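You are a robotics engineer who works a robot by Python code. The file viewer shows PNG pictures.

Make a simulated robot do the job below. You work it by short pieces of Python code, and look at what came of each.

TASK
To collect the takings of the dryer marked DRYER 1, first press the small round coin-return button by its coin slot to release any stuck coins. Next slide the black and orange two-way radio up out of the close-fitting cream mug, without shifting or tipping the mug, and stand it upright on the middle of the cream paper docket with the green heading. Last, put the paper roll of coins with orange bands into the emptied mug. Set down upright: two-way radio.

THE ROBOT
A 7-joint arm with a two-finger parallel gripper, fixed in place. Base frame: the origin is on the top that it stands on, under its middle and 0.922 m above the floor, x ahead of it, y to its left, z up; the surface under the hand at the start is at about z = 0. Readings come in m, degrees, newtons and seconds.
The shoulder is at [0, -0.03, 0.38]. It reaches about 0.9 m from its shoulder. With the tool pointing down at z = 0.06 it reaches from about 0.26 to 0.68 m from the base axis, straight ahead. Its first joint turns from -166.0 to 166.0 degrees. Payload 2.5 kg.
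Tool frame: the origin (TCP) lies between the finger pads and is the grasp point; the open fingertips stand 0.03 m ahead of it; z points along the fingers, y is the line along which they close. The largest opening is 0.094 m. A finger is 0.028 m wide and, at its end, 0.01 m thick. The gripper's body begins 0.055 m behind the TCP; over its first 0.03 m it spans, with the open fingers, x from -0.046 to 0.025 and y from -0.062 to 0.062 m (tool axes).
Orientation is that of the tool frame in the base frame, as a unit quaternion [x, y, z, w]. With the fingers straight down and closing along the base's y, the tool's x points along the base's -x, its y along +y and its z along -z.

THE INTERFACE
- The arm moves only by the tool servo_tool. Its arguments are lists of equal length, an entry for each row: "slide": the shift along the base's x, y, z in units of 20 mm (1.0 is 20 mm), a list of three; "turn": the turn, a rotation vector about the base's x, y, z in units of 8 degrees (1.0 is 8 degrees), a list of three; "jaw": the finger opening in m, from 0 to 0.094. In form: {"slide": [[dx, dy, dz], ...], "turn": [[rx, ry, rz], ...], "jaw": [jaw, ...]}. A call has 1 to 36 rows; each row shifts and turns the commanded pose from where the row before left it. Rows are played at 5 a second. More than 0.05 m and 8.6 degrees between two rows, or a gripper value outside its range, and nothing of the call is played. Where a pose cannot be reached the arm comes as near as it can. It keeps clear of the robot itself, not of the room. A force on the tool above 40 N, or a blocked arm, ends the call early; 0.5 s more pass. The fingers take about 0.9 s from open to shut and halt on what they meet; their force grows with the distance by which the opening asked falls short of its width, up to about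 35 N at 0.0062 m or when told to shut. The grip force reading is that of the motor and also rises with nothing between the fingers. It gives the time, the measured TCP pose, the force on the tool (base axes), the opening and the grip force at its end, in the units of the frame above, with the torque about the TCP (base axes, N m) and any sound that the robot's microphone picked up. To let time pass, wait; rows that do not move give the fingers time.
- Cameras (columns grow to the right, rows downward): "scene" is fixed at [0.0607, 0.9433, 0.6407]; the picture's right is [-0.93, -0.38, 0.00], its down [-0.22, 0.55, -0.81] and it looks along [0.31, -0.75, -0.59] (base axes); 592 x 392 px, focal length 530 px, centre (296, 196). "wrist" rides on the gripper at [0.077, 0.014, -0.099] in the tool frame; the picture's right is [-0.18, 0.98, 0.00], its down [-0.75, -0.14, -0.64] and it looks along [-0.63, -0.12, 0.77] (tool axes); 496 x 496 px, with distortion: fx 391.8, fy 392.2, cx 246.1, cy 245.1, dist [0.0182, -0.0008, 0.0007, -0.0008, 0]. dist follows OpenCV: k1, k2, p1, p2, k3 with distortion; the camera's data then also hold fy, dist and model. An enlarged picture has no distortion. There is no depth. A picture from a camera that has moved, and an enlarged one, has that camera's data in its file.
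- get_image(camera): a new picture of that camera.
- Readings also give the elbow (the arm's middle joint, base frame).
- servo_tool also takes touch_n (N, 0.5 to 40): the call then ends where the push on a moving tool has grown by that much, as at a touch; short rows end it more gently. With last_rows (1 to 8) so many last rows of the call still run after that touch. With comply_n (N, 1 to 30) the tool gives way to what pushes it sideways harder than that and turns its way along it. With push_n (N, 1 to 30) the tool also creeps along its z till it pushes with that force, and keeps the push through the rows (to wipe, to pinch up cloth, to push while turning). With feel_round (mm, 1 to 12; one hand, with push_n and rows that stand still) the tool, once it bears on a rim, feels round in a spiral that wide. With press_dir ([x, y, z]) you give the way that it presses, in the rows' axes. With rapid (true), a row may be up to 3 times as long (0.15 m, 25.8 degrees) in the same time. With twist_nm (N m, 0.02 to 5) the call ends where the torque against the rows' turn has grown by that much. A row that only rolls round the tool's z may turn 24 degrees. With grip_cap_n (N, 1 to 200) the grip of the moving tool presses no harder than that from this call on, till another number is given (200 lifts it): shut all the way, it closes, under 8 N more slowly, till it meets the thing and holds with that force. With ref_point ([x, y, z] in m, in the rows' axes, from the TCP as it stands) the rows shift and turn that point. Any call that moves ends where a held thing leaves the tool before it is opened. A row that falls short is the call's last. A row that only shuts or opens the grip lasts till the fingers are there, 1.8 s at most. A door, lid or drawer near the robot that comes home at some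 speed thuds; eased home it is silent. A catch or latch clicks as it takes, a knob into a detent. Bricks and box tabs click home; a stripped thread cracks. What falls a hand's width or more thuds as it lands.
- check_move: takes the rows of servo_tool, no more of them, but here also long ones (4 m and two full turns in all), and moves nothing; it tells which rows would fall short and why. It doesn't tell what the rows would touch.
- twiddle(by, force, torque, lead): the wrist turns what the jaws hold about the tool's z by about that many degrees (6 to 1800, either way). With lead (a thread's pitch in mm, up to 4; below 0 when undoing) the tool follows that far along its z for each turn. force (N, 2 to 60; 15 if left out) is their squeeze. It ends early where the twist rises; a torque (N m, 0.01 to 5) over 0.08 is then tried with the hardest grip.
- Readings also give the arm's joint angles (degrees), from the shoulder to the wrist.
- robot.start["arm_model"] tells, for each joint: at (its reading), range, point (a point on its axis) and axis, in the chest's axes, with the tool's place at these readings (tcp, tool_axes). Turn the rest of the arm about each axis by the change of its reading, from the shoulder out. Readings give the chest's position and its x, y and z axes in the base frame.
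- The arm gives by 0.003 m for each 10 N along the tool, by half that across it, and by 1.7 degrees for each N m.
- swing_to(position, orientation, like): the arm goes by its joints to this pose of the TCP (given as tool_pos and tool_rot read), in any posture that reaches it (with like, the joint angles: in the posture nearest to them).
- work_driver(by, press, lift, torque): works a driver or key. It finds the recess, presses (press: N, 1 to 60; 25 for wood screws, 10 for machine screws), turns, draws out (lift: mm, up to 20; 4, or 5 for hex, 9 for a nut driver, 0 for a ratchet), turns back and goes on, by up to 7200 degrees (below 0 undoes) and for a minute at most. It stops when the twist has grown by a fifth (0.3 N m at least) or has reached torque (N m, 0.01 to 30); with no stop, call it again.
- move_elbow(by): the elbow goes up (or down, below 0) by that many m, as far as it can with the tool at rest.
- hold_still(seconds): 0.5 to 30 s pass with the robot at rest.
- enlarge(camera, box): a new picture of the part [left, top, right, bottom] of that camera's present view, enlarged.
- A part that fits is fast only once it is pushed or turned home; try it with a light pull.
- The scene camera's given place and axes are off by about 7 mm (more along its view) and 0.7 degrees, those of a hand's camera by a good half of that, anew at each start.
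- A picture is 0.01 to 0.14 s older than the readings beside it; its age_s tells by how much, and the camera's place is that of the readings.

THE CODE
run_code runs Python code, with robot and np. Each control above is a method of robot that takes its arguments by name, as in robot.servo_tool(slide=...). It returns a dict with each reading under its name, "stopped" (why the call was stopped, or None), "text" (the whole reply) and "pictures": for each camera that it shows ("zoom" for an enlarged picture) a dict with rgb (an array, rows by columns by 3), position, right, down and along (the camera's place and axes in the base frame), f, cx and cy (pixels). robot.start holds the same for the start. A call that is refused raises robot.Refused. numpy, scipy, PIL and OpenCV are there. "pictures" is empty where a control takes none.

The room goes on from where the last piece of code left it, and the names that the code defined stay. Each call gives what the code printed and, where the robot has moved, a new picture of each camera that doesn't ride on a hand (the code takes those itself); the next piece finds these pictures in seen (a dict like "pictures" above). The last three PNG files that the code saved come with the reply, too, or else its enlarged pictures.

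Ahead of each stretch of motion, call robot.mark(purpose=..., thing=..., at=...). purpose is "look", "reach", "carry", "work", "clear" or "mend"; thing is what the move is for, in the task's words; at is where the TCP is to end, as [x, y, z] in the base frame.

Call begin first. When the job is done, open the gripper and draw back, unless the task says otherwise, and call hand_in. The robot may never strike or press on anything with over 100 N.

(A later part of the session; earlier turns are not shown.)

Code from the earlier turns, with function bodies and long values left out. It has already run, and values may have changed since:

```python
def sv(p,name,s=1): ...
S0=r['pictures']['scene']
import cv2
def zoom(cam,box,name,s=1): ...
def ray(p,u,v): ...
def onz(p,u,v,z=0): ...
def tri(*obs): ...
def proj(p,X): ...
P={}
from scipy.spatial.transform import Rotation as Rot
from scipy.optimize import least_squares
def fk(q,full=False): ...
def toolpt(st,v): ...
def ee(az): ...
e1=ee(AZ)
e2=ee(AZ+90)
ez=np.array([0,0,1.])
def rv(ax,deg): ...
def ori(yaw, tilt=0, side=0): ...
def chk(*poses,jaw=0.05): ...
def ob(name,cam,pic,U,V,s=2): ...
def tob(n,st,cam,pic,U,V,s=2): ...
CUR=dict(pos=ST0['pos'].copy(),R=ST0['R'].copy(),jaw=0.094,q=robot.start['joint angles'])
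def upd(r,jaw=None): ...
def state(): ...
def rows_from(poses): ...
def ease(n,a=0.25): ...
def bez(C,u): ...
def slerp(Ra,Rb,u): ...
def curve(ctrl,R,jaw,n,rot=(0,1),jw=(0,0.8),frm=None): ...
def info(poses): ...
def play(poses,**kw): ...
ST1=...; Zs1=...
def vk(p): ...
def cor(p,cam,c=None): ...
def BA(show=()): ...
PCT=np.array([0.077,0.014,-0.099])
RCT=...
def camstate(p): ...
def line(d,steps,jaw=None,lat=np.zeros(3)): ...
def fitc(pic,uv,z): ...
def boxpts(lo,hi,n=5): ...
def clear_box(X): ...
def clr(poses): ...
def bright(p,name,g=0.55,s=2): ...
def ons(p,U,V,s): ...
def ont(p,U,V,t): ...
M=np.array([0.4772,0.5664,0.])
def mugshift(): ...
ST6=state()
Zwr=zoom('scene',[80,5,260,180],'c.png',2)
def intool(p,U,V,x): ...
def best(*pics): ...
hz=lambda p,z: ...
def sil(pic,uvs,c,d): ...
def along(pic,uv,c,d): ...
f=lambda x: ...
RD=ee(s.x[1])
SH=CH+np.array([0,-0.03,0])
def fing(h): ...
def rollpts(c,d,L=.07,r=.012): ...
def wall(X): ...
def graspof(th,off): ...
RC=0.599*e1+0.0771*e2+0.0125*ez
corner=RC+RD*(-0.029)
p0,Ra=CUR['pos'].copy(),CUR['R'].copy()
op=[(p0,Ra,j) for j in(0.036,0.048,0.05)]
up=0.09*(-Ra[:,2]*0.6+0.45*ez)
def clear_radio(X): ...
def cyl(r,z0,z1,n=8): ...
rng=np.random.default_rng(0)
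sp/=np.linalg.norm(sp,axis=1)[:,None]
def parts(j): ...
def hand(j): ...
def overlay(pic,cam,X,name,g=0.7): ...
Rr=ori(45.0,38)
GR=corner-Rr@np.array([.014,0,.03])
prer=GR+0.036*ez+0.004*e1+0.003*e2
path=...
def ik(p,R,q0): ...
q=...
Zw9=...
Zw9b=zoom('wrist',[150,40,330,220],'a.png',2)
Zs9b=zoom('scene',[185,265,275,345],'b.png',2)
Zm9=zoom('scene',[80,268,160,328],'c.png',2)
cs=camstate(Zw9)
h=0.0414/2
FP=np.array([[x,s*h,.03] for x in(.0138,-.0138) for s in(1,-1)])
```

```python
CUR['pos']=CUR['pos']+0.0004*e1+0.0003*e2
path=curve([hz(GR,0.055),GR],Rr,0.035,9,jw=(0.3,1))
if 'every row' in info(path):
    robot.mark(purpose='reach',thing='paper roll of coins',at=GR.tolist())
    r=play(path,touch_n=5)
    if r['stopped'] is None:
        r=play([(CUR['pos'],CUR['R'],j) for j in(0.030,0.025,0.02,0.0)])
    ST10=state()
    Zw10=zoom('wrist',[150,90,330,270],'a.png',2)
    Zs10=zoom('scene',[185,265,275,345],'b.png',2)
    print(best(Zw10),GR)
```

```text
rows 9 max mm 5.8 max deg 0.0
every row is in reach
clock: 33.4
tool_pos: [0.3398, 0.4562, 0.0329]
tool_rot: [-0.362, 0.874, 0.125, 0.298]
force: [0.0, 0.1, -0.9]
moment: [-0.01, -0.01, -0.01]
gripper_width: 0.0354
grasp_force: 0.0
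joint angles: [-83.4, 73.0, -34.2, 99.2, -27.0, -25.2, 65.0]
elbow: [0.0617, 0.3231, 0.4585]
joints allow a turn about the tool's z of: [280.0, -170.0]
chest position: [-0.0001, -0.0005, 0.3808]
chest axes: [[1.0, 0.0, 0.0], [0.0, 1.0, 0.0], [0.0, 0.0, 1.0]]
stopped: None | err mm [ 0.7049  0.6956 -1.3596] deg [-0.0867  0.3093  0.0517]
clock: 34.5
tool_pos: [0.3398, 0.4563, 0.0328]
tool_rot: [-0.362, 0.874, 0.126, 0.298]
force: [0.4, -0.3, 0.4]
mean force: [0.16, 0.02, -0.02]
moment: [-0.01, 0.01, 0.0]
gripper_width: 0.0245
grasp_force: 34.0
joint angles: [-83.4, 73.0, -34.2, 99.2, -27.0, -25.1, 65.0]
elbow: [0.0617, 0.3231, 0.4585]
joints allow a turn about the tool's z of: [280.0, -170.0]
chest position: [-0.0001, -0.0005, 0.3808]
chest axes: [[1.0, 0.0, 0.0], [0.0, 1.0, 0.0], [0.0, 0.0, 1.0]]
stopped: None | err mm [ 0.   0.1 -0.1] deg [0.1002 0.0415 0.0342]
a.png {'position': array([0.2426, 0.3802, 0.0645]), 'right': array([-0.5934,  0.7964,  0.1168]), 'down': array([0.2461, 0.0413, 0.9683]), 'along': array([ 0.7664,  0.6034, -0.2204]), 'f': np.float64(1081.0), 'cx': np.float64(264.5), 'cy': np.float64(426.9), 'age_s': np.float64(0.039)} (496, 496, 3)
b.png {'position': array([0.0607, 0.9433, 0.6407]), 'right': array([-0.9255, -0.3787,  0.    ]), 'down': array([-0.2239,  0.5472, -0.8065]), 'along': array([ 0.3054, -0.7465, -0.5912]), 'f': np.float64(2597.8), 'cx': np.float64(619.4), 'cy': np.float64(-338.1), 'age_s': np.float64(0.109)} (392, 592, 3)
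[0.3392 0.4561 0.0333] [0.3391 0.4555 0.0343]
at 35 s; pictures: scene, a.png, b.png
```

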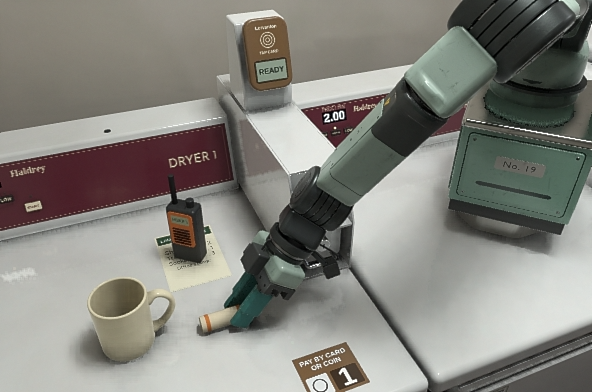

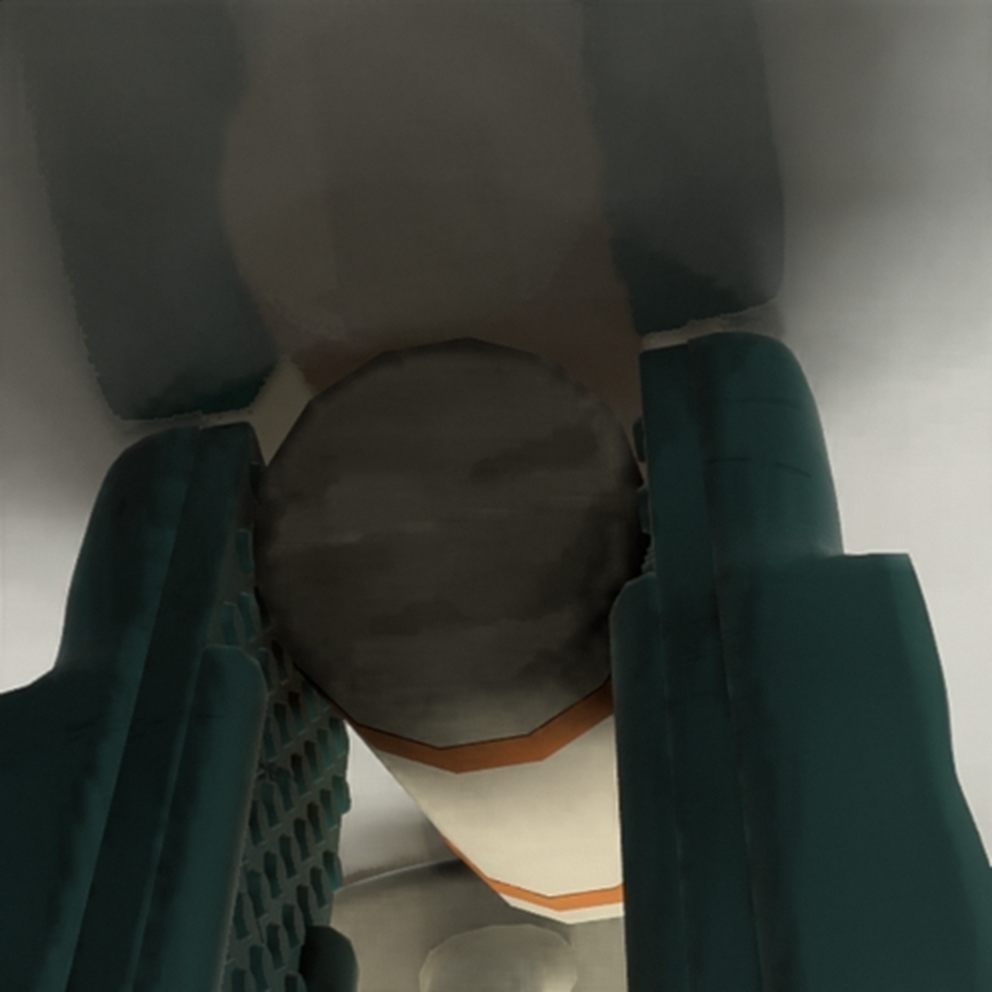

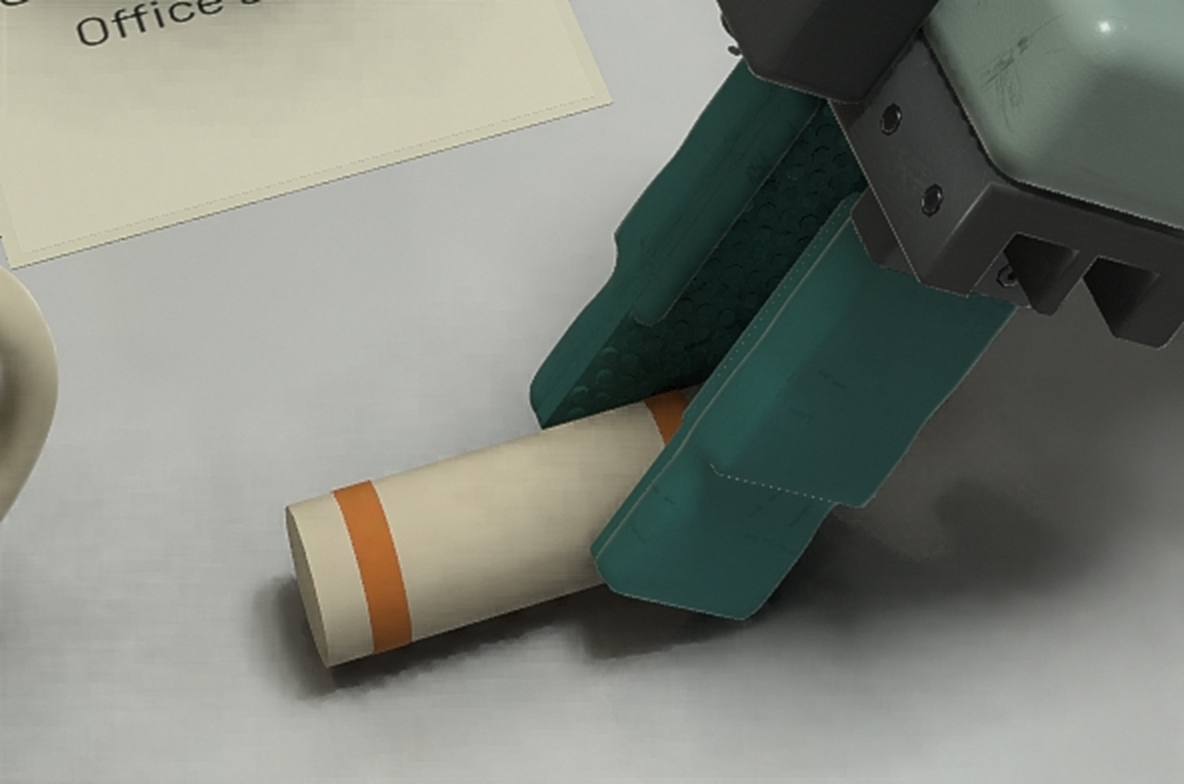

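```python
p0,Ra=CUR['pos'].copy(),CUR['R'].copy()
ct=Ra.T@(RC-p0);ct[1]=0;dt=Ra.T@RD;dt[1]=0;dt/=np.linalg.norm(dt);print(ct,dt)
RP=rollpts(ct,dt,.07,.0125)
def wall(X):
    r=np.linalg.norm(X[:,:2]-M[:2],axis=1);dz=np.maximum(0,X[:,2]-0.094)
    return np.where(dz>0,np.hypot(r-0.0378,dz)-0.002,0.0358-r)
YM=51.3;em=ee(YM)
for ph in(23,24,25,26,27,28):
    Rm=ori(YM,ph)@rv(ez,180);A=RP@Rm.T;F=fing(0.0138)@Rm.T
    for gap in(0,.004):
        z=0.007+gap-A[:,2].min()
        c,ds=max((min(wall(F+M+em*ds+z*ez).min(),wall(A+M+em*ds+z*ez).min()),ds) for ds in np.arange(-.015,.01,.0005))
        p=M+em*ds+z*ez;print(ph,gap,round(z,4),round(ds,4),'clear',round(c*1000,1),'roll',round(wall(A+p).min()*1000,1),'ext',round(np.linalg.norm(p-0.205*Rm[:,2]-SH),4))
Rm0=ori(YM,25.5);Rm=Rm0@rv(ez,180)
over=M-0.002*em+0.19*ez
def carry(n=34):
    out=[];U=ease(n,0.15);t=(np.arange(n)+1)/n
    k=7;W=np.r_[np.zeros(k),ease(n-k,0.16)]
    V=1-(1-U)**1.8
    for u,w in zip(V,W):
        out.append((bez([p0,hz(p0+0.005*e1,0.14),hz(p0+0.02*e1+0.01*e2,0.215),over],u),slerp(Ra,Rm0,np.clip((u-0.1)/0.9,0,1))@rv(ez,-180*w),0.0))
    return out
path=carry();clr(path)
print('radio mm',[int(1000*clear_radio(p+hand(.025)@R.T)) for p,R,j in path])
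def clear_mug(X):
    d1=np.hypot(np.maximum(0,np.linalg.norm(X[:,:2]-M[:2],axis=1)-.04),np.maximum(0,X[:,2]-.096))
    d2=np.sqrt(np.maximum(0,np.abs(X@e1-0.68)-.022)**2+np.maximum(0,np.abs(X@e2-0.0566)-.008)**2+np.maximum(0,X[:,2]-.09)**2)
    return min(d1.min(),d2.min())
print('mug mm',[int(1000*clear_mug(p+np.vstack([RP,hand(.025)])@R.T)) for p,R,j in path])
q=CUR['q']
for i,(p,R,j) in enumerate(path+[(over-0.05*ez,Rm,0),(over-0.103*ez,Rm,0)]):
    q=ik(p,R,q)
    if i%4==1 or i==35: print(i,np.round(q))
info(path)
rw=rows_from(path+[(over-0.05*ez,Rm,0),(over-0.105*ez+0.001*em,Rm,0)]);print(robot.check_move(**rw)['text'])
```

```text
[-0.0157  0.      0.0385] [-0.7906  0.      0.6124]
23 0 0.0852 -0.0005 clear 1.7 roll 7.7 ext 0.692
23 0.004 0.0892 -0.0015 clear 2.2 roll 6.9 ext 0.6904
24 0 0.0853 -0.0005 clear 1.4 roll 7.5 ext 0.6889
24 0.004 0.0893 -0.0015 clear 2.1 roll 8.0 ext 0.6873
25 0 0.0853 -0.0005 clear 1.2 roll 7.2 ext 0.686
25 0.004 0.0893 -0.0015 clear 1.9 roll 8.2 ext 0.6843
26 0 0.0854 -0.001 clear 1.0 roll 7.4 ext 0.6825
26 0.004 0.0894 -0.0015 clear 1.6 roll 7.9 ext 0.6814
27 0 0.0854 -0.001 clear 0.8 roll 7.1 ext 0.6796
27 0.004 0.0894 -0.002 clear 1.4 roll 8.1 ext 0.678
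28 0 0.0854 -0.001 clear 0.6 roll 6.9 ext 0.6768
28 0.004 0.0894 -0.002 clear 1.2 roll 7.9 ext 0.6751
box mm [12, 14, 16, 17, 20, 25, 31, 38, 47, 47, 42, 30, 26, 34, 41, 58, 77, 99, 122, 133, 144, 155, 159, 164, 170, 177, 185, 193, 197, 200, 202, 203, 204, 205] 
lowest mm [2, 8, 18, 30, 45, 61, 76, 89, 101, 111, 120, 128, 135, 141, 146, 150, 154, 157, 160, 162, 162, 162, 161, 160, 159, 158, 157, 156, 156, 156, 156, 156, 156, 156]
radio mm [102, 102, 102, 102, 103, 107, 112, 116, 117, 116, 117, 117, 120, 124, 129, 136, 130, 124, 122, 120, 119, 124, 129, 128, 129, 133, 137, 136, 134, 133, 133, 134, 135, 135]
mug mm [23, 23, 23, 22, 20, 19, 16, 14, 17, 24, 33, 42, 49, 54, 54, 54, 53, 52, 49, 46, 42, 37, 32, 28, 24, 22, 20, 18, 17, 16, 15, 15, 15, 15]
1 [-83.  72. -34. 100. -28. -25.  65.]
5 [-80.  63. -31. 102. -37. -19.  66.]
9 [-69.  53. -17.  99. -55.  -6.  63.]
13 [-46.  51.  15.  92. -65.  14.  26.]
17 [-35.  58.  32.  81. -64.  28. -20.]
21 [-32.  66.  42.  68. -63.  39. -63.]
25 [ -33.   74.   50.   53.  -64.   47. -104.]
29 [ -36.   79.   54.   42.  -65.   52. -143.]
33 [ -36.   80.   56.   40.  -66.   53. -158.]
35 [ -39.   90.   54.   33.  -68.   47. -160.]
rows 34 max mm 16.2 max deg 8.2
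every row is in reach
every row is in reach
at 35 s; pictures: scene
```

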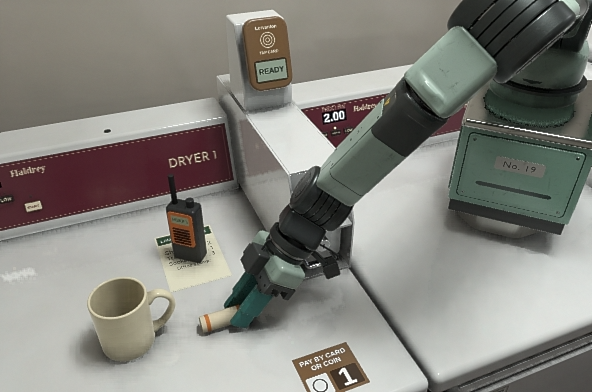

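```python
s0=cor(S0,'s');X=onz(s0,248,112,0.195);print('reader post',X@e1,X@e2)
robot.mark(purpose='carry',thing='paper roll of coins',at=over.tolist())
r=play(path);ST11=state()
Zw11=zoom('wrist',[60,0,420,360],'a.png',2)
Zs11=zoom('scene',[50,190,200,365],'b.png',2)
print(CUR['pos'],camstate(Zw11)['pos'],fk(CUR['q'])[0],over)
```

```text
reader post 0.4514376918660736 -0.21660074933564427
clock: 41.6
tool_pos: [0.4752, 0.5649, 0.1899]
tool_rot: [0.88, 0.42, 0.199, -0.097]
force: [-0.2, 0.5, -2.2]
moment: [-0.02, 0.0, -0.01]
gripper_width: 0.0245
grasp_force: 33.9
joint angles: [-35.8, 79.3, 55.1, 40.6, -65.1, 52.9, -158.0]
elbow: [0.2758, 0.2054, 0.4296]
joints allow a turn about the tool's z of: [350.0, -10.0]
chest position: [-0.0001, -0.0005, 0.3808]
chest axes: [[1.0, 0.0, 0.0], [0.0, 1.0, 0.0], [0.0, 0.0, 1.0]]
stopped: None | err mm [-0.7495  0.0609 -0.1   ] deg [ 0.1919  0.1075 -0.2261]
a.png {'position': array([0.5042, 0.5756, 0.3117]), 'right': array([ 0.6604, -0.7461, -0.0847]), 'down': array([-0.7099, -0.6571,  0.2538]), 'along': array([-0.245 , -0.1074, -0.9636]), 'f': np.float64(542.1), 'cx': np.float64(255.9), 'cy': np.float64(337.1), 'age_s': np.float64(0.041)} (496, 496, 3)
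b.png {'position': array([0.0607, 0.9433, 0.6407]), 'right': array([-0.9255, -0.3787,  0.    ]), 'down': array([-0.2239,  0.5472, -0.8065]), 'along': array([ 0.3054, -0.7465, -0.5912]), 'f': np.float64(1187.6), 'cx': np.float64(663.0), 'cy': np.float64(13.4), 'age_s': np.float64(0.077)} (392, 592, 3)
[0.4752 0.5649 0.1899] [0.476  0.564  0.1892] [0.4751 0.5644 0.1901] [0.4759 0.5648 0.19  ]
at 42 s; pictures: scene, a.png, b.png
```

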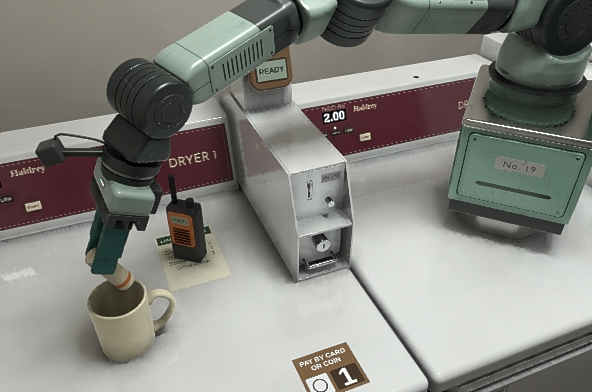

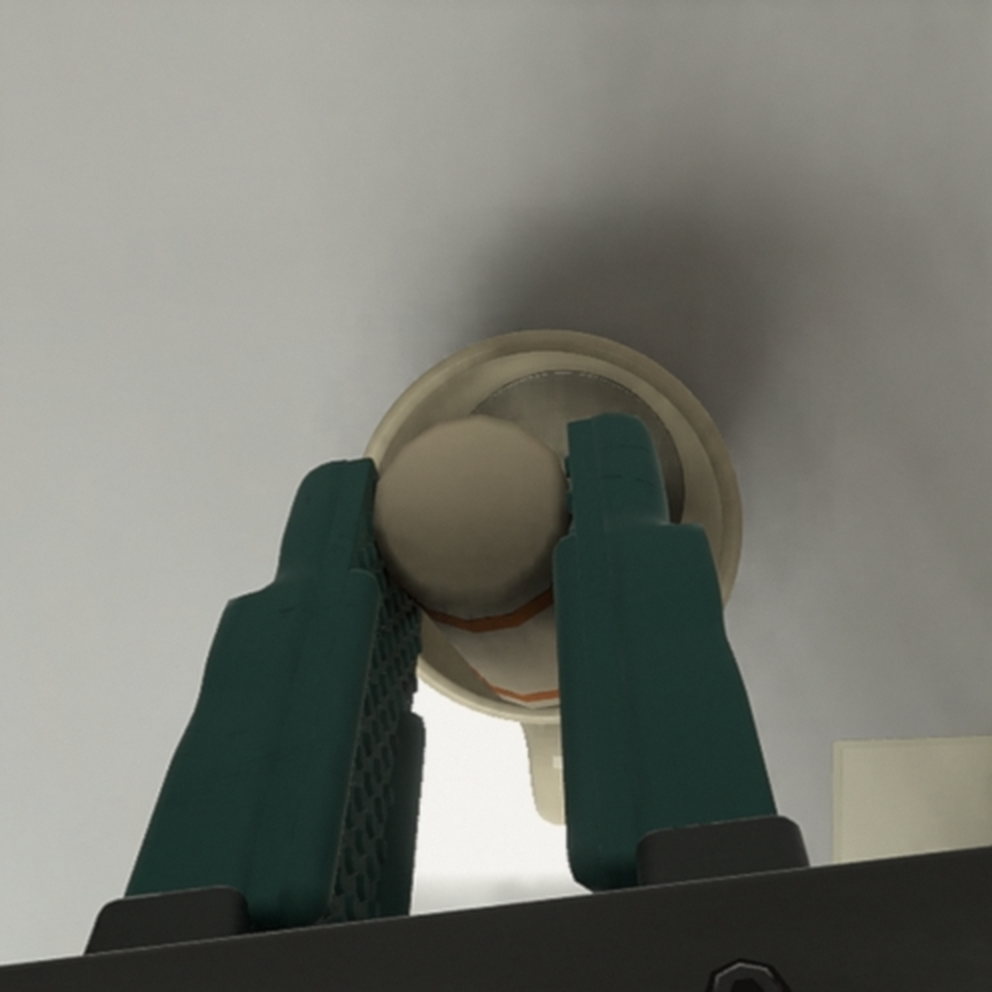

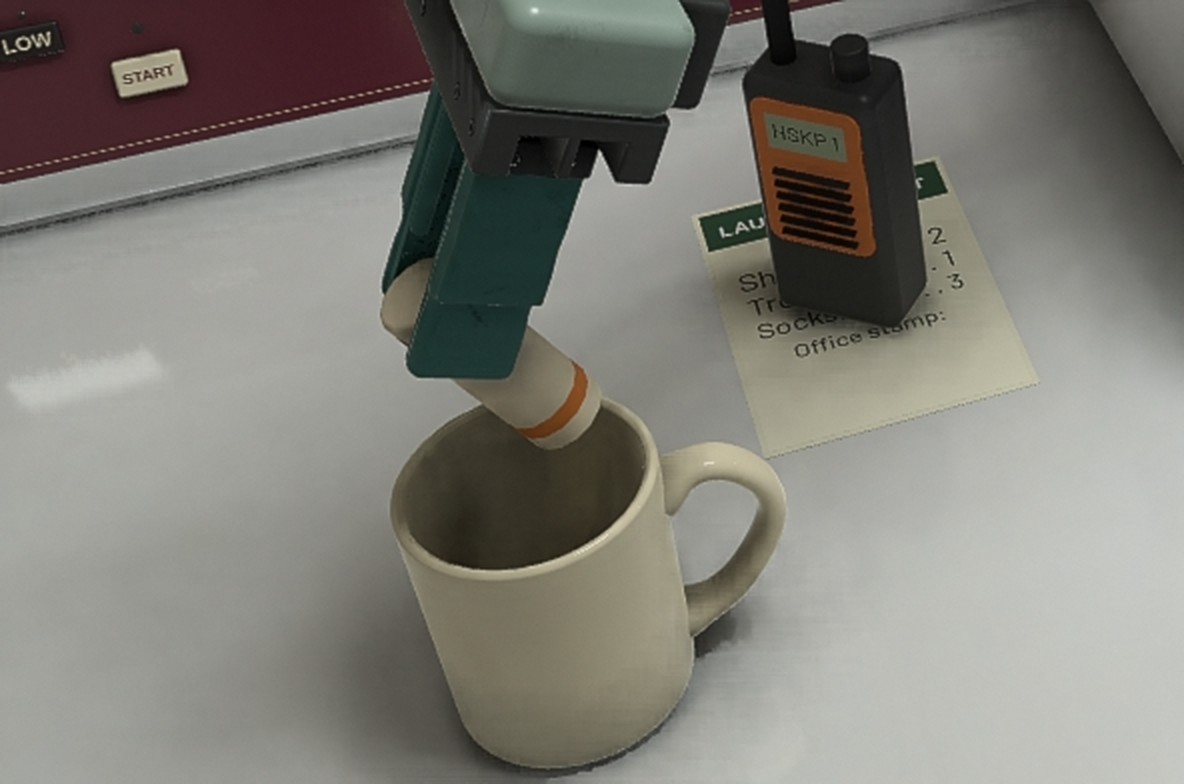

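```python
w11=cor(Zw11,'w');cs=camstate(Zw11)
ro=[(364,455),(400,398),(450,355),(500,335),(550,329),(620,341),(680,380),(725,445),(743,520),(730,600),(420,675),(470,708),(520,722)]
print('outer',fitc(w11,ro,0.094),'M',M)
print('bottom',fitc(w11,[(472,412),(510,382),(565,370),(620,383),(665,425),(686,490)],0.007))
best(Zw11)
Zs11b=zoom('scene',[75,235,165,325],'b.png',2)
overlay(Zw11,'w',np.vstack([M+cyl(.0358,.094,.094,1),M+cyl(.0398,.094,.094,1),cs['pos']+RP@cs['R'].T]),'a.png',1)
overlay(Zs11b,'s',np.vstack([M+cyl(.0358,.094,.094,1),CUR['pos']+np.vstack([RP,fing(.01225)])@CUR['R'].T]),'b.png')
print(proj(w11,P['d_bl'])*2)
```

```text
outer (array([0.4793, 0.5651, 0.0393]), np.float64(0.18)) M [0.4772 0.5664 0.    ]
bottom (array([0.4789, 0.565 , 0.0339]), np.float64(0.1))
b.png {'position': array([0.0607, 0.9433, 0.6407]), 'right': array([-0.9255, -0.3787,  0.    ]), 'down': array([-0.2239,  0.5472, -0.8065]), 'along': array([ 0.3054, -0.7465, -0.5912]), 'f': np.float64(2309.1), 'cx': np.float64(1062.6), 'cy': np.float64(-169.9), 'age_s': np.float64(0.077)} (392, 592, 3)
[829.7343 745.9868]
at 42 s; pictures: a.png, b.png
```

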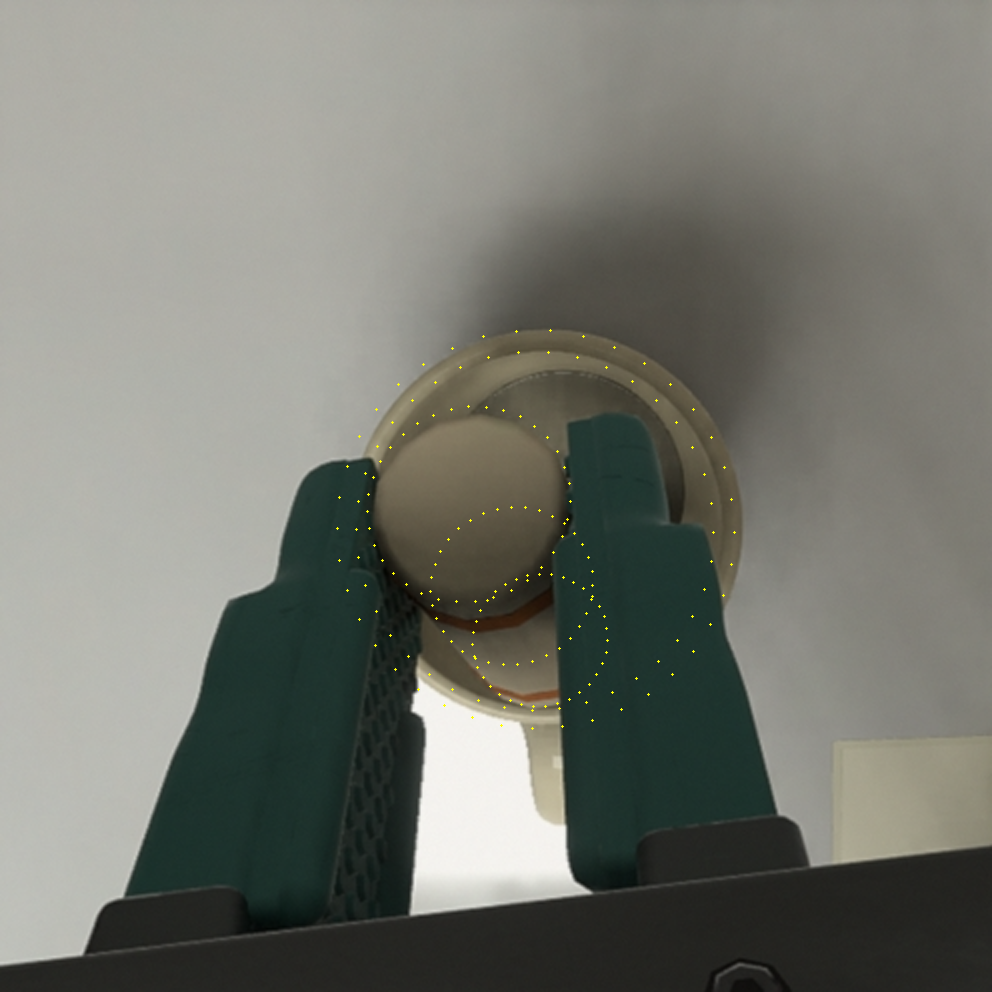

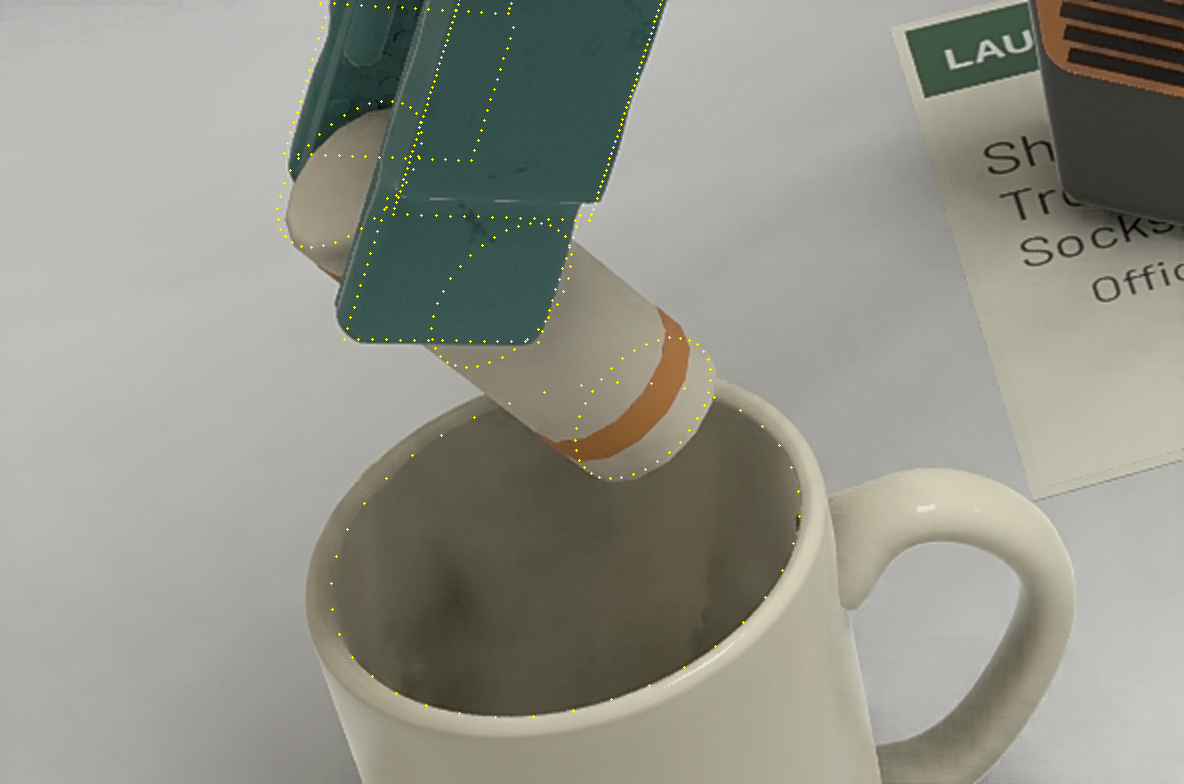

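```python
el=ee(YM+90)
Rm=ori(YM,25.0)@rv(ez,180)
tgt=hz(CUR['pos']-0.0012*el,0.104)
path=curve([hz(tgt,0.16),tgt],Rm,0.0,12,rot=(0,0.5))
if 'every row' in info(path):
    robot.mark(purpose='carry',thing='paper roll of coins',at=hz(M,0.086).tolist())
    r=play(path);ST12=state()
    Zw12=zoom('wrist',[110,70,370,330],'a.png',2);bright(Zw12,'a.png',0.7)
    Zs12=zoom('scene',[75,250,165,330],'b.png',2);bright(Zs12,'b.png',0.7)
    print(CUR['pos'],camstate(Zw12)['pos'],fk(CUR['q'])[0],tgt,mugshift())
```

```text
rows 12 max mm 11.1 max deg 0.1
every row is in reach
clock: 44.4
tool_pos: [0.4768, 0.5632, 0.1043]
tool_rot: [0.88, 0.424, 0.193, -0.094]
force: [0.0, -1.0, -2.0]
moment: [0.0, -0.03, -0.02]
gripper_width: 0.0245
grasp_force: 33.8
joint angles: [-37.7, 88.4, 55.5, 34.6, -68.2, 48.9, -160.3]
elbow: [0.2705, 0.2175, 0.3714]
joints allow a turn about the tool's z of: [350.0, -10.0]
chest position: [-0.0001, -0.0005, 0.3808]
chest axes: [[1.0, 0.0, 0.0], [0.0, 1.0, 0.0], [0.0, 0.0, 1.0]]
stopped: None | err mm [ 0.4297 -0.4716  0.3   ] deg [-0.1011  0.211   0.1738]
a.png {'position': array([0.5067, 0.5765, 0.2281]), 'right': array([ 0.6667, -0.7411, -0.0795]), 'down': array([-0.7026, -0.6605,  0.2645]), 'along': array([-0.2486, -0.1205, -0.9611]), 'f': np.float64(749.2), 'cx': np.float64(259.3), 'cy': np.float64(333.7), 'age_s': np.float64(0.039)} (496, 496, 3)
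b.png {'position': array([0.0607, 0.9433, 0.6407]), 'right': array([-0.9255, -0.3787,  0.    ]), 'down': array([-0.2239,  0.5472, -0.8065]), 'along': array([ 0.3054, -0.7465, -0.5912]), 'f': np.float64(2597.8), 'cx': np.float64(1158.4), 'cy': np.float64(-264.6), 'age_s': np.float64(0.075)} (392, 592, 3)
[0.4768 0.5632 0.1043] [0.4781 0.5632 0.1059] [0.4766 0.5629 0.105 ] [0.4764 0.5637 0.104 ] (array([0, 0]), 0.985)
at 44 s; pictures: scene, a.png, b.png
```

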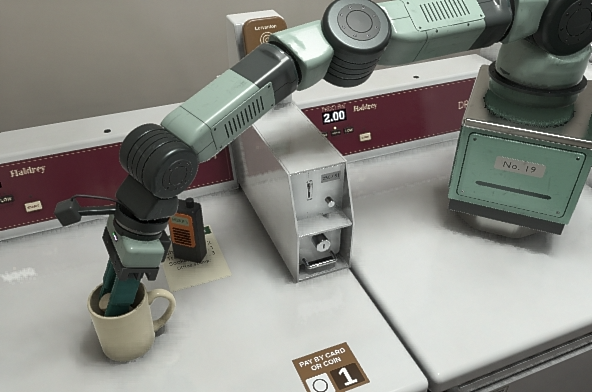

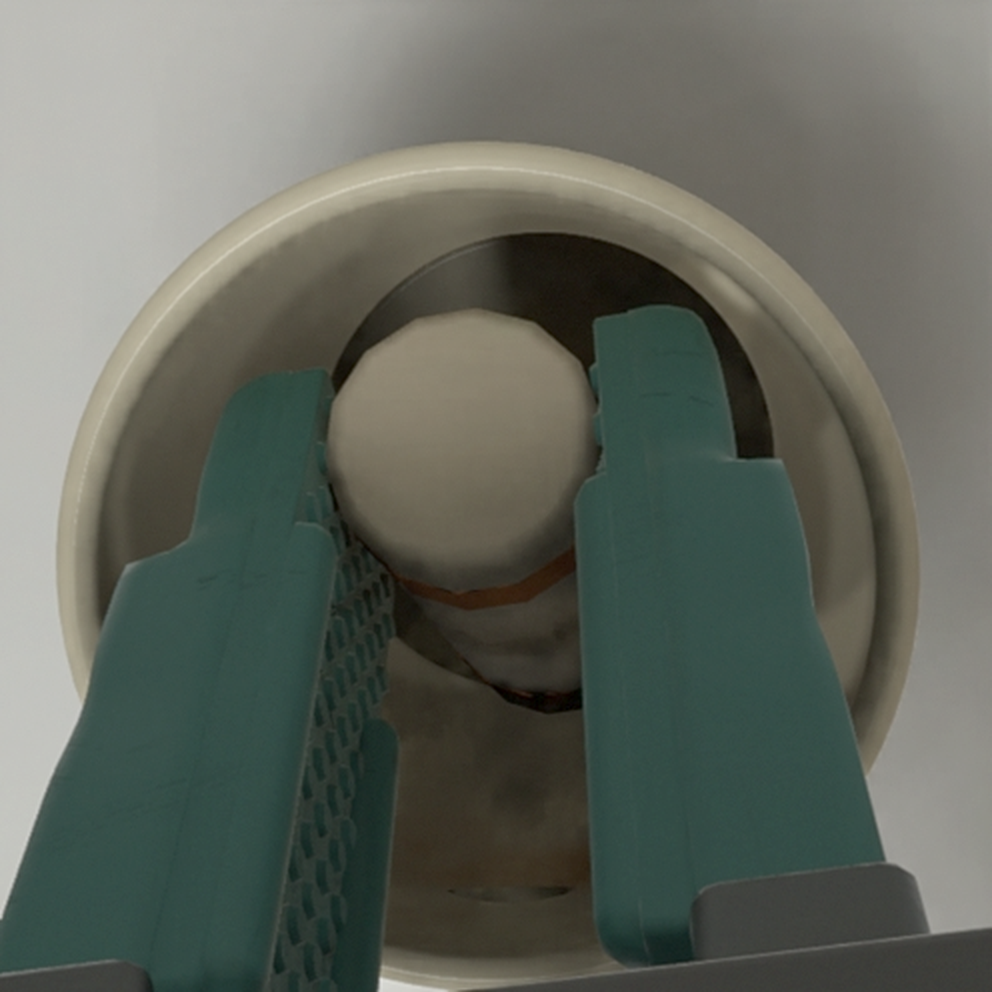

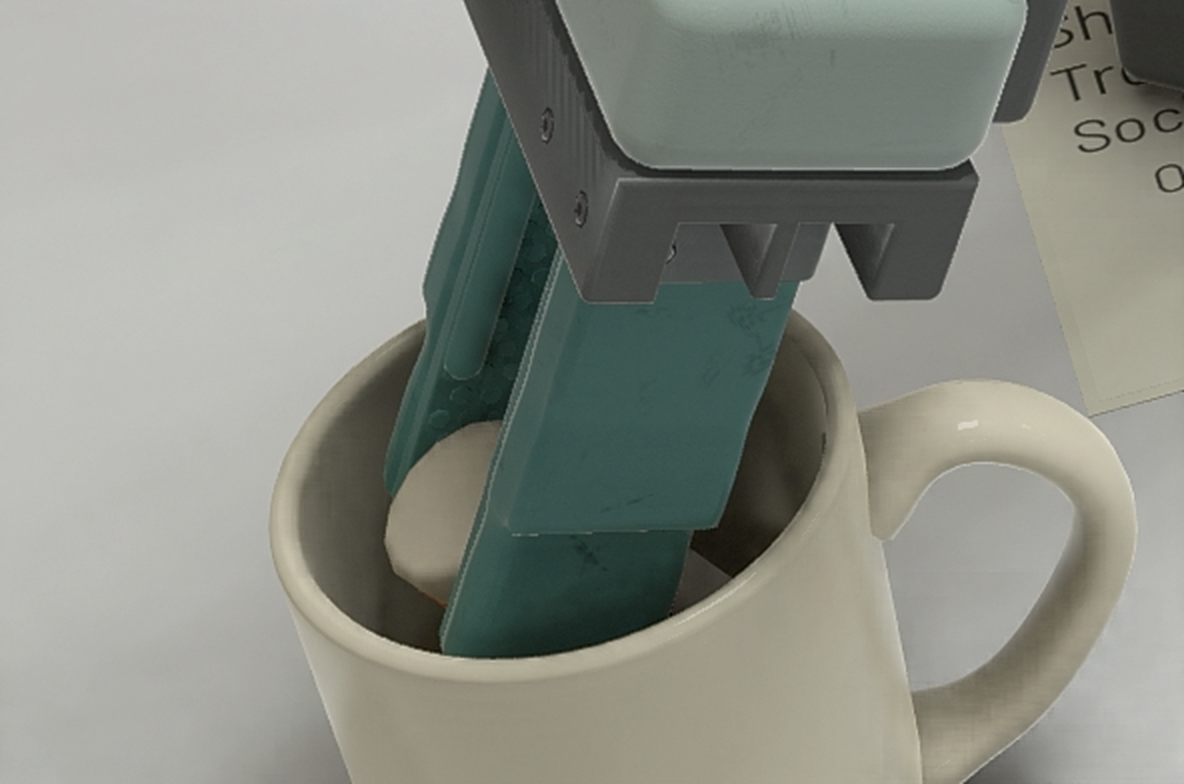

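```python
w12=cor(Zw12,'w');cs=camstate(Zw12)
ro=[(57,570),(72,470),(110,370),(180,272),(260,203),(370,155),(480,141),(600,157),(700,200),(790,280),(865,385),(908,500),(919,600),(905,690),(872,768),(81,716),(64,650),(380,978)]
for z in(.093,.094,.095): print(z,fitc(w12,ro,z))
c,_=fitc(w12,ro,0.094);b,_=fitc(w12,[(332,372),(370,315),(430,264),(500,237),(560,233),(620,247),(690,290),(745,360),(773,450),(398,638),(450,672),(490,686)],0.007);print(b)
d=np.r_[c[:2],0]-cs['pos'];print('mug - tcp',d@em,d@el);d2=np.r_[b[:2],0]-cs['pos'];print(d2@em,d2@el)
print([proj(w12,cs['pos']+cs['R']@np.array(v))*2 for v in([.0137,-.0126,.0298],[.0137,.0126,.0298])])
best(Zw12);print(CUR['pos'],(M-CUR['pos'])@em,(M-CUR['pos'])@el)
overlay(Zs12,'s',np.vstack([M+cyl(.0358,.094,.094,1),CUR['pos']+np.vstack([RP,fing(.01225)])@CUR['R'].T]),'b.png')
def wall(X):
    r=np.linalg.norm(X[:,:2]-M[:2],axis=1);dz=np.maximum(0,X[:,2]-0.094)
    return np.where(dz>0,np.hypot(r-0.0378,dz)-0.002,np.interp(X[:,2],[0.007,0.094],[0.034,0.0358])-r)
for z in(.085,.087,.089):
    for h in(.01225,.0138):
        F=fing(h)@Rm.T;print(z,h,[(round(ds*1000,1),round(float(wall(F+M+em*ds+z*ez).min())*1000,1)) for ds in(-.003,-.002,-.001,0,.001)],round(float((RP@Rm.T)[:,2].min()+z),4))
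```

```text
0.093 (array([0.4783, 0.5657, 0.0398]), np.float64(0.34))
0.094 (array([0.4785, 0.5658, 0.0395]), np.float64(0.34))
0.095 (array([0.4788, 0.5658, 0.0392]), np.float64(0.33))
[0.4784 0.5659 0.0337]
mug - tcp 0.0022683057488316963 0.001210873210724703
0.002278501100166897 0.0014452984216318631
[array([327.8168, 366.2833]), array([591.0696, 320.65  ])]
[0.4772 0.5631 0.1051] 0.0025788120032667837 0.002015878935559693
0.085 0.01225 [(-3.0, 1.0), (-2.0, 1.6), (-1.0, 2.0), (0, 1.2), (1.0, 0.5)] 0.0067
0.085 0.0138 [(-3.0, -0.1), (-2.0, 0.5), (-1.0, 0.9), (0, 0.2), (1.0, -0.5)] 0.0067
0.087 0.01225 [(-3.0, 1.6), (-2.0, 2.2), (-1.0, 2.0), (0, 1.3), (1.0, 0.5)] 0.0087
0.087 0.0138 [(-3.0, 0.4), (-2.0, 1.0), (-1.0, 0.9), (0, 0.2), (1.0, -0.5)] 0.0087
0.089 0.01225 [(-3.0, 2.2), (-2.0, 2.8), (-1.0, 2.1), (0, 1.3), (1.0, 0.6)] 0.0107
0.089 0.0138 [(-3.0, 1.0), (-2.0, 1.6), (-1.0, 1.0), (0, 0.3), (1.0, -0.5)] 0.0107
at 44 s; pictures: b.png
```

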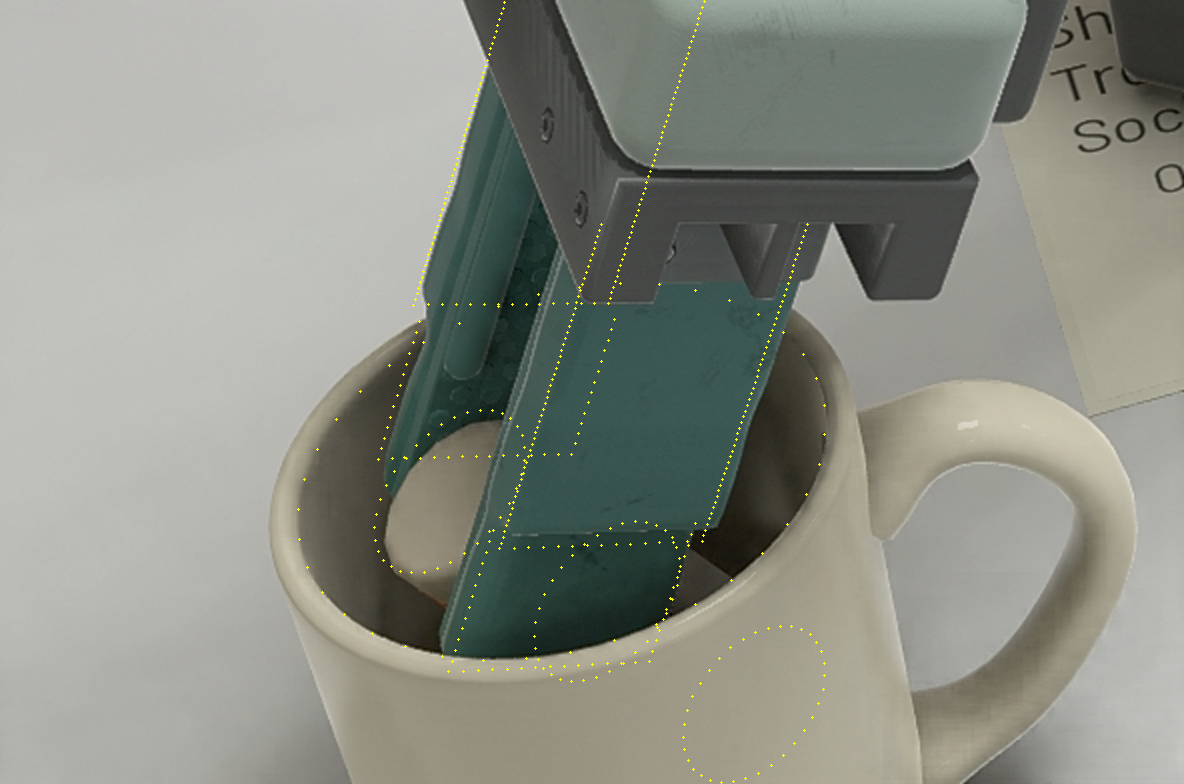

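```python
path=line(-ez,[.002,.004,.004,.003,.002,.0015,.001,.001,.0007,.0007,.0006,.0006],lat=0.0013*em+0.0012*el)
if 'every row' in info(path):
    robot.mark(purpose='carry',thing='paper roll of coins',at=path[-1][0].tolist())
    r=play(path,touch_n=2.2);ST13=state()
    Zw13=zoom('wrist',[100,50,400,350],'a.png',2);bright(Zw13,'a.png',0.7)
    Zs13=zoom('scene',[75,250,165,330],'b.png',2);bright(Zs13,'b.png',0.7)
    print(CUR['pos'],camstate(Zw13)['pos'],fk(CUR['q'])[0],path[-1][0],mugshift())
```

```text
rows 12 max mm 4.0 max deg 0.0
every row is in reach
clock: 47.2
tool_pos: [0.4775, 0.5659, 0.0842]
tool_rot: [0.88, 0.425, 0.193, -0.095]
force: [-0.2, 0.1, -1.1]
moment: [0.0, 0.03, 0.03]
gripper_width: 0.0245
grasp_force: 33.8
joint angles: [-39.5, 91.3, 55.7, 30.0, -67.5, 48.4, -162.6]
elbow: [0.2624, 0.2244, 0.3519]
joints allow a turn about the tool's z of: [350.0, -10.0]
chest position: [-0.0001, -0.0005, 0.3808]
chest axes: [[1.0, 0.0, 0.0], [0.0, 1.0, 0.0], [0.0, 0.0, 1.0]]
stopped in row 12: the force on the tool changed by as much as was asked; the commanded pose now lies on the row's line, as far along as the tool got
stopped: stopped in row 12: the force on the tool changed by as much as was asked; the commanded pose now lies on the row's line, as far along as the tool got | err mm [0.4628 1.0081 0.24  ] deg [0.0787 0.0378 0.1229]
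a.png {'position': array([0.506 , 0.5785, 0.2079]), 'right': array([ 0.6657, -0.742 , -0.0794]), 'down': array([-0.7033, -0.6595,  0.2654]), 'along': array([-0.2492, -0.1208, -0.9609]), 'f': np.float64(649.4), 'cx': np.float64(241.2), 'cy': np.float64(322.2), 'age_s': np.float64(0.05)} (496, 496, 3)
b.png {'position': array([0.0607, 0.9433, 0.6407]), 'right': array([-0.9255, -0.3787,  0.    ]), 'down': array([-0.2239,  0.5472, -0.8065]), 'along': array([ 0.3054, -0.7465, -0.5912]), 'f': np.float64(2597.8), 'cx': np.float64(1158.4), 'cy': np.float64(-264.6), 'age_s': np.float64(0.087)} (392, 592, 3)
[0.4775 0.5659 0.0842] [0.4773 0.5652 0.0857] [0.4769 0.5655 0.0856] [0.477  0.5649 0.084 ] (array([0, 0]), 0.985)
at 47 s; pictures: scene, a.png, b.png
```

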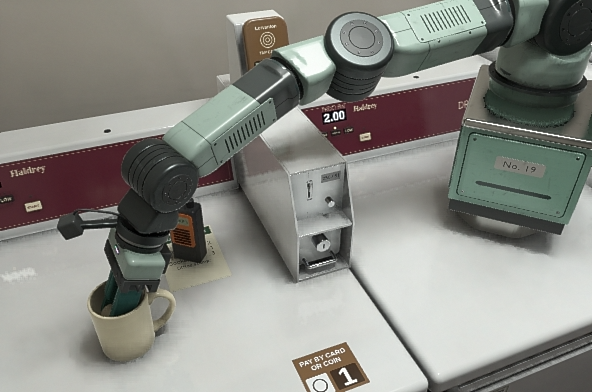

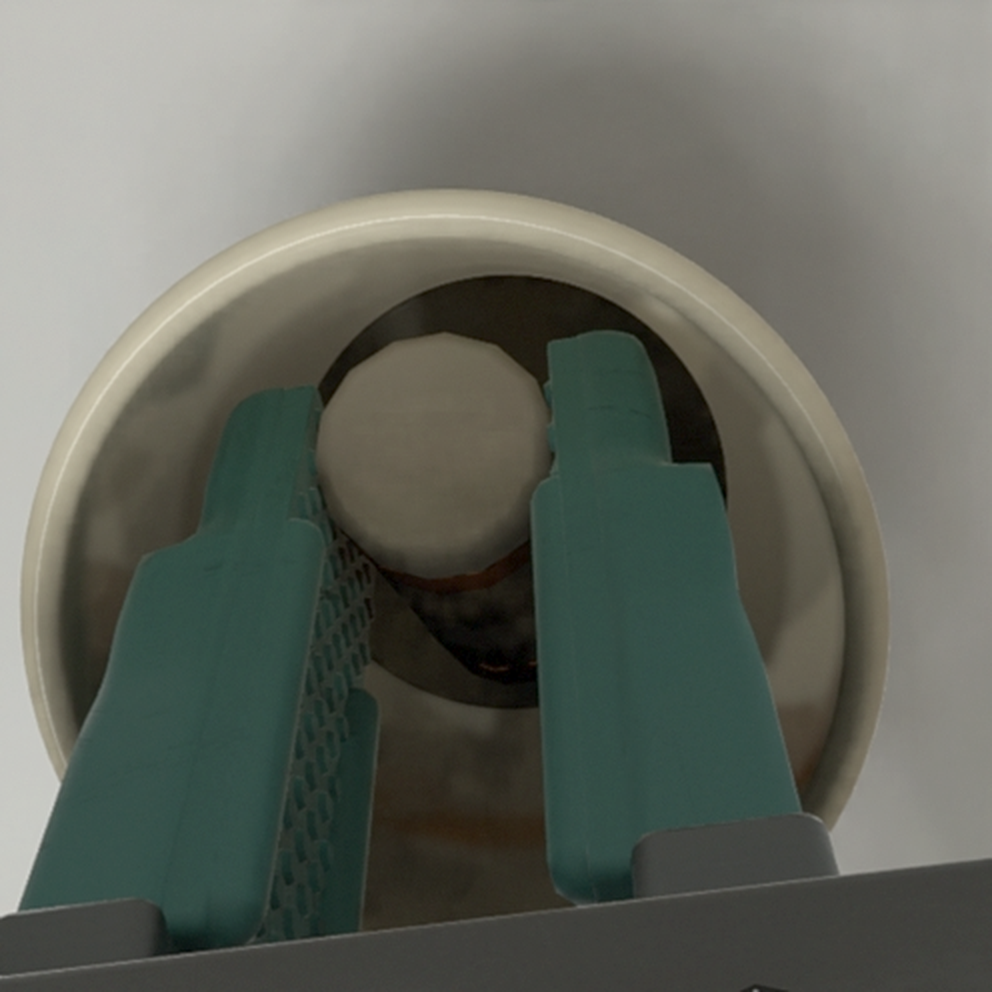

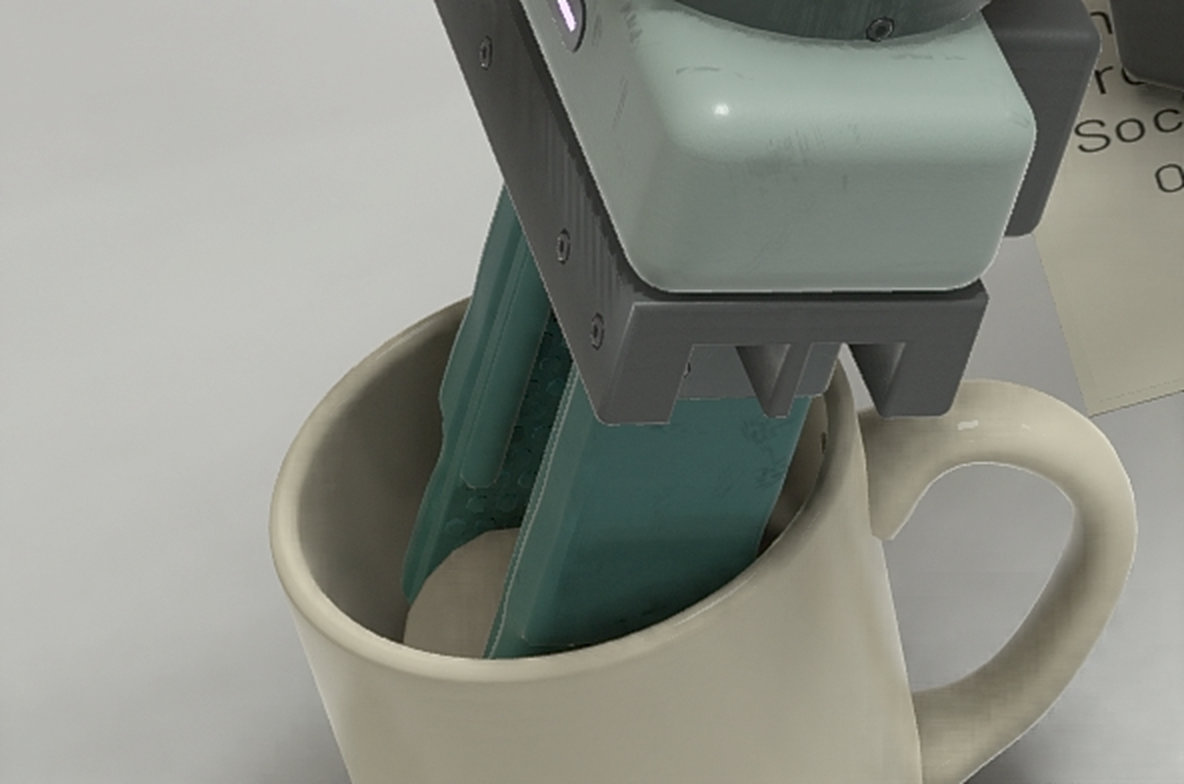

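```python
w13=cor(Zw13,'w');cs=camstate(Zw13)
c,e=fitc(w13,[(21,600),(35,500),(75,400),(150,302),(240,238),(340,200),(450,189),(560,203),(660,245),(760,325),(835,425),(877,530),(889,630),(878,730),(838,836),(62,778),(32,700)],0.094)
d=np.r_[c[:2],0]-cs['pos'];print(c,e,'mug - tcp',d@em,d@el)
lat=np.clip(d@el,-0.001,0.001)*el if abs(d@el)>0.0004 else np.zeros(3)
best(Zw13)
robot.mark(purpose='clear',thing='paper roll of coins',at=CUR['pos'].tolist())
r=play([(CUR['pos']+lat,CUR['R'],0.0276)]*3)
Zw14=zoom('wrist',[100,50,400,350],'a.png',2);bright(Zw14,'a.png',0.7)
Zs14=zoom('scene',[75,250,165,330],'b.png',2);bright(Zs14,'b.png',0.7)
print(mugshift())
```

```text
[0.4781 0.5654 0.0395] 0.2 mug - tcp 0.000676651001248739 -0.0004924768076049069
clock: 48.0
tool_pos: [0.4779, 0.566, 0.0844]
tool_rot: [0.88, 0.425, 0.193, -0.095]
force: [1.9, 1.0, 0.1]
mean force: [1.63, 0.87, -0.04]
moment: [-0.02, 0.01, 0.0]
gripper_width: 0.0272
grasp_force: 0.1
joint angles: [-39.5, 91.3, 55.7, 29.9, -67.4, 48.4, -162.8]
elbow: [0.2626, 0.2249, 0.3518]
joints allow a turn about the tool's z of: [350.0, -10.0]
chest position: [-0.0001, -0.0005, 0.3808]
chest axes: [[1.0, 0.0, 0.0], [0.0, 1.0, 0.0], [0.0, 0.0, 1.0]]
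stopped: None | err mm [ 0.2953  0.7602 -0.7612] deg [0. 0. 0.]
a.png {'position': array([0.5064, 0.5785, 0.2082]), 'right': array([ 0.6657, -0.7419, -0.0794]), 'down': array([-0.7033, -0.6596,  0.2652]), 'along': array([-0.2491, -0.1207, -0.9609]), 'f': np.float64(649.4), 'cx': np.float64(241.2), 'cy': np.float64(322.2), 'age_s': np.float64(0.05)} (496, 496, 3)
b.png {'position': array([0.0607, 0.9433, 0.6407]), 'right': array([-0.9255, -0.3787,  0.    ]), 'down': array([-0.2239,  0.5472, -0.8065]), 'along': array([ 0.3054, -0.7465, -0.5912]), 'f': np.float64(2597.8), 'cx': np.float64(1158.4), 'cy': np.float64(-264.6), 'age_s': np.float64(0.086)} (392, 592, 3)
(array([0, 0]), 0.985)
at 48 s; pictures: scene, a.png, b.png
```

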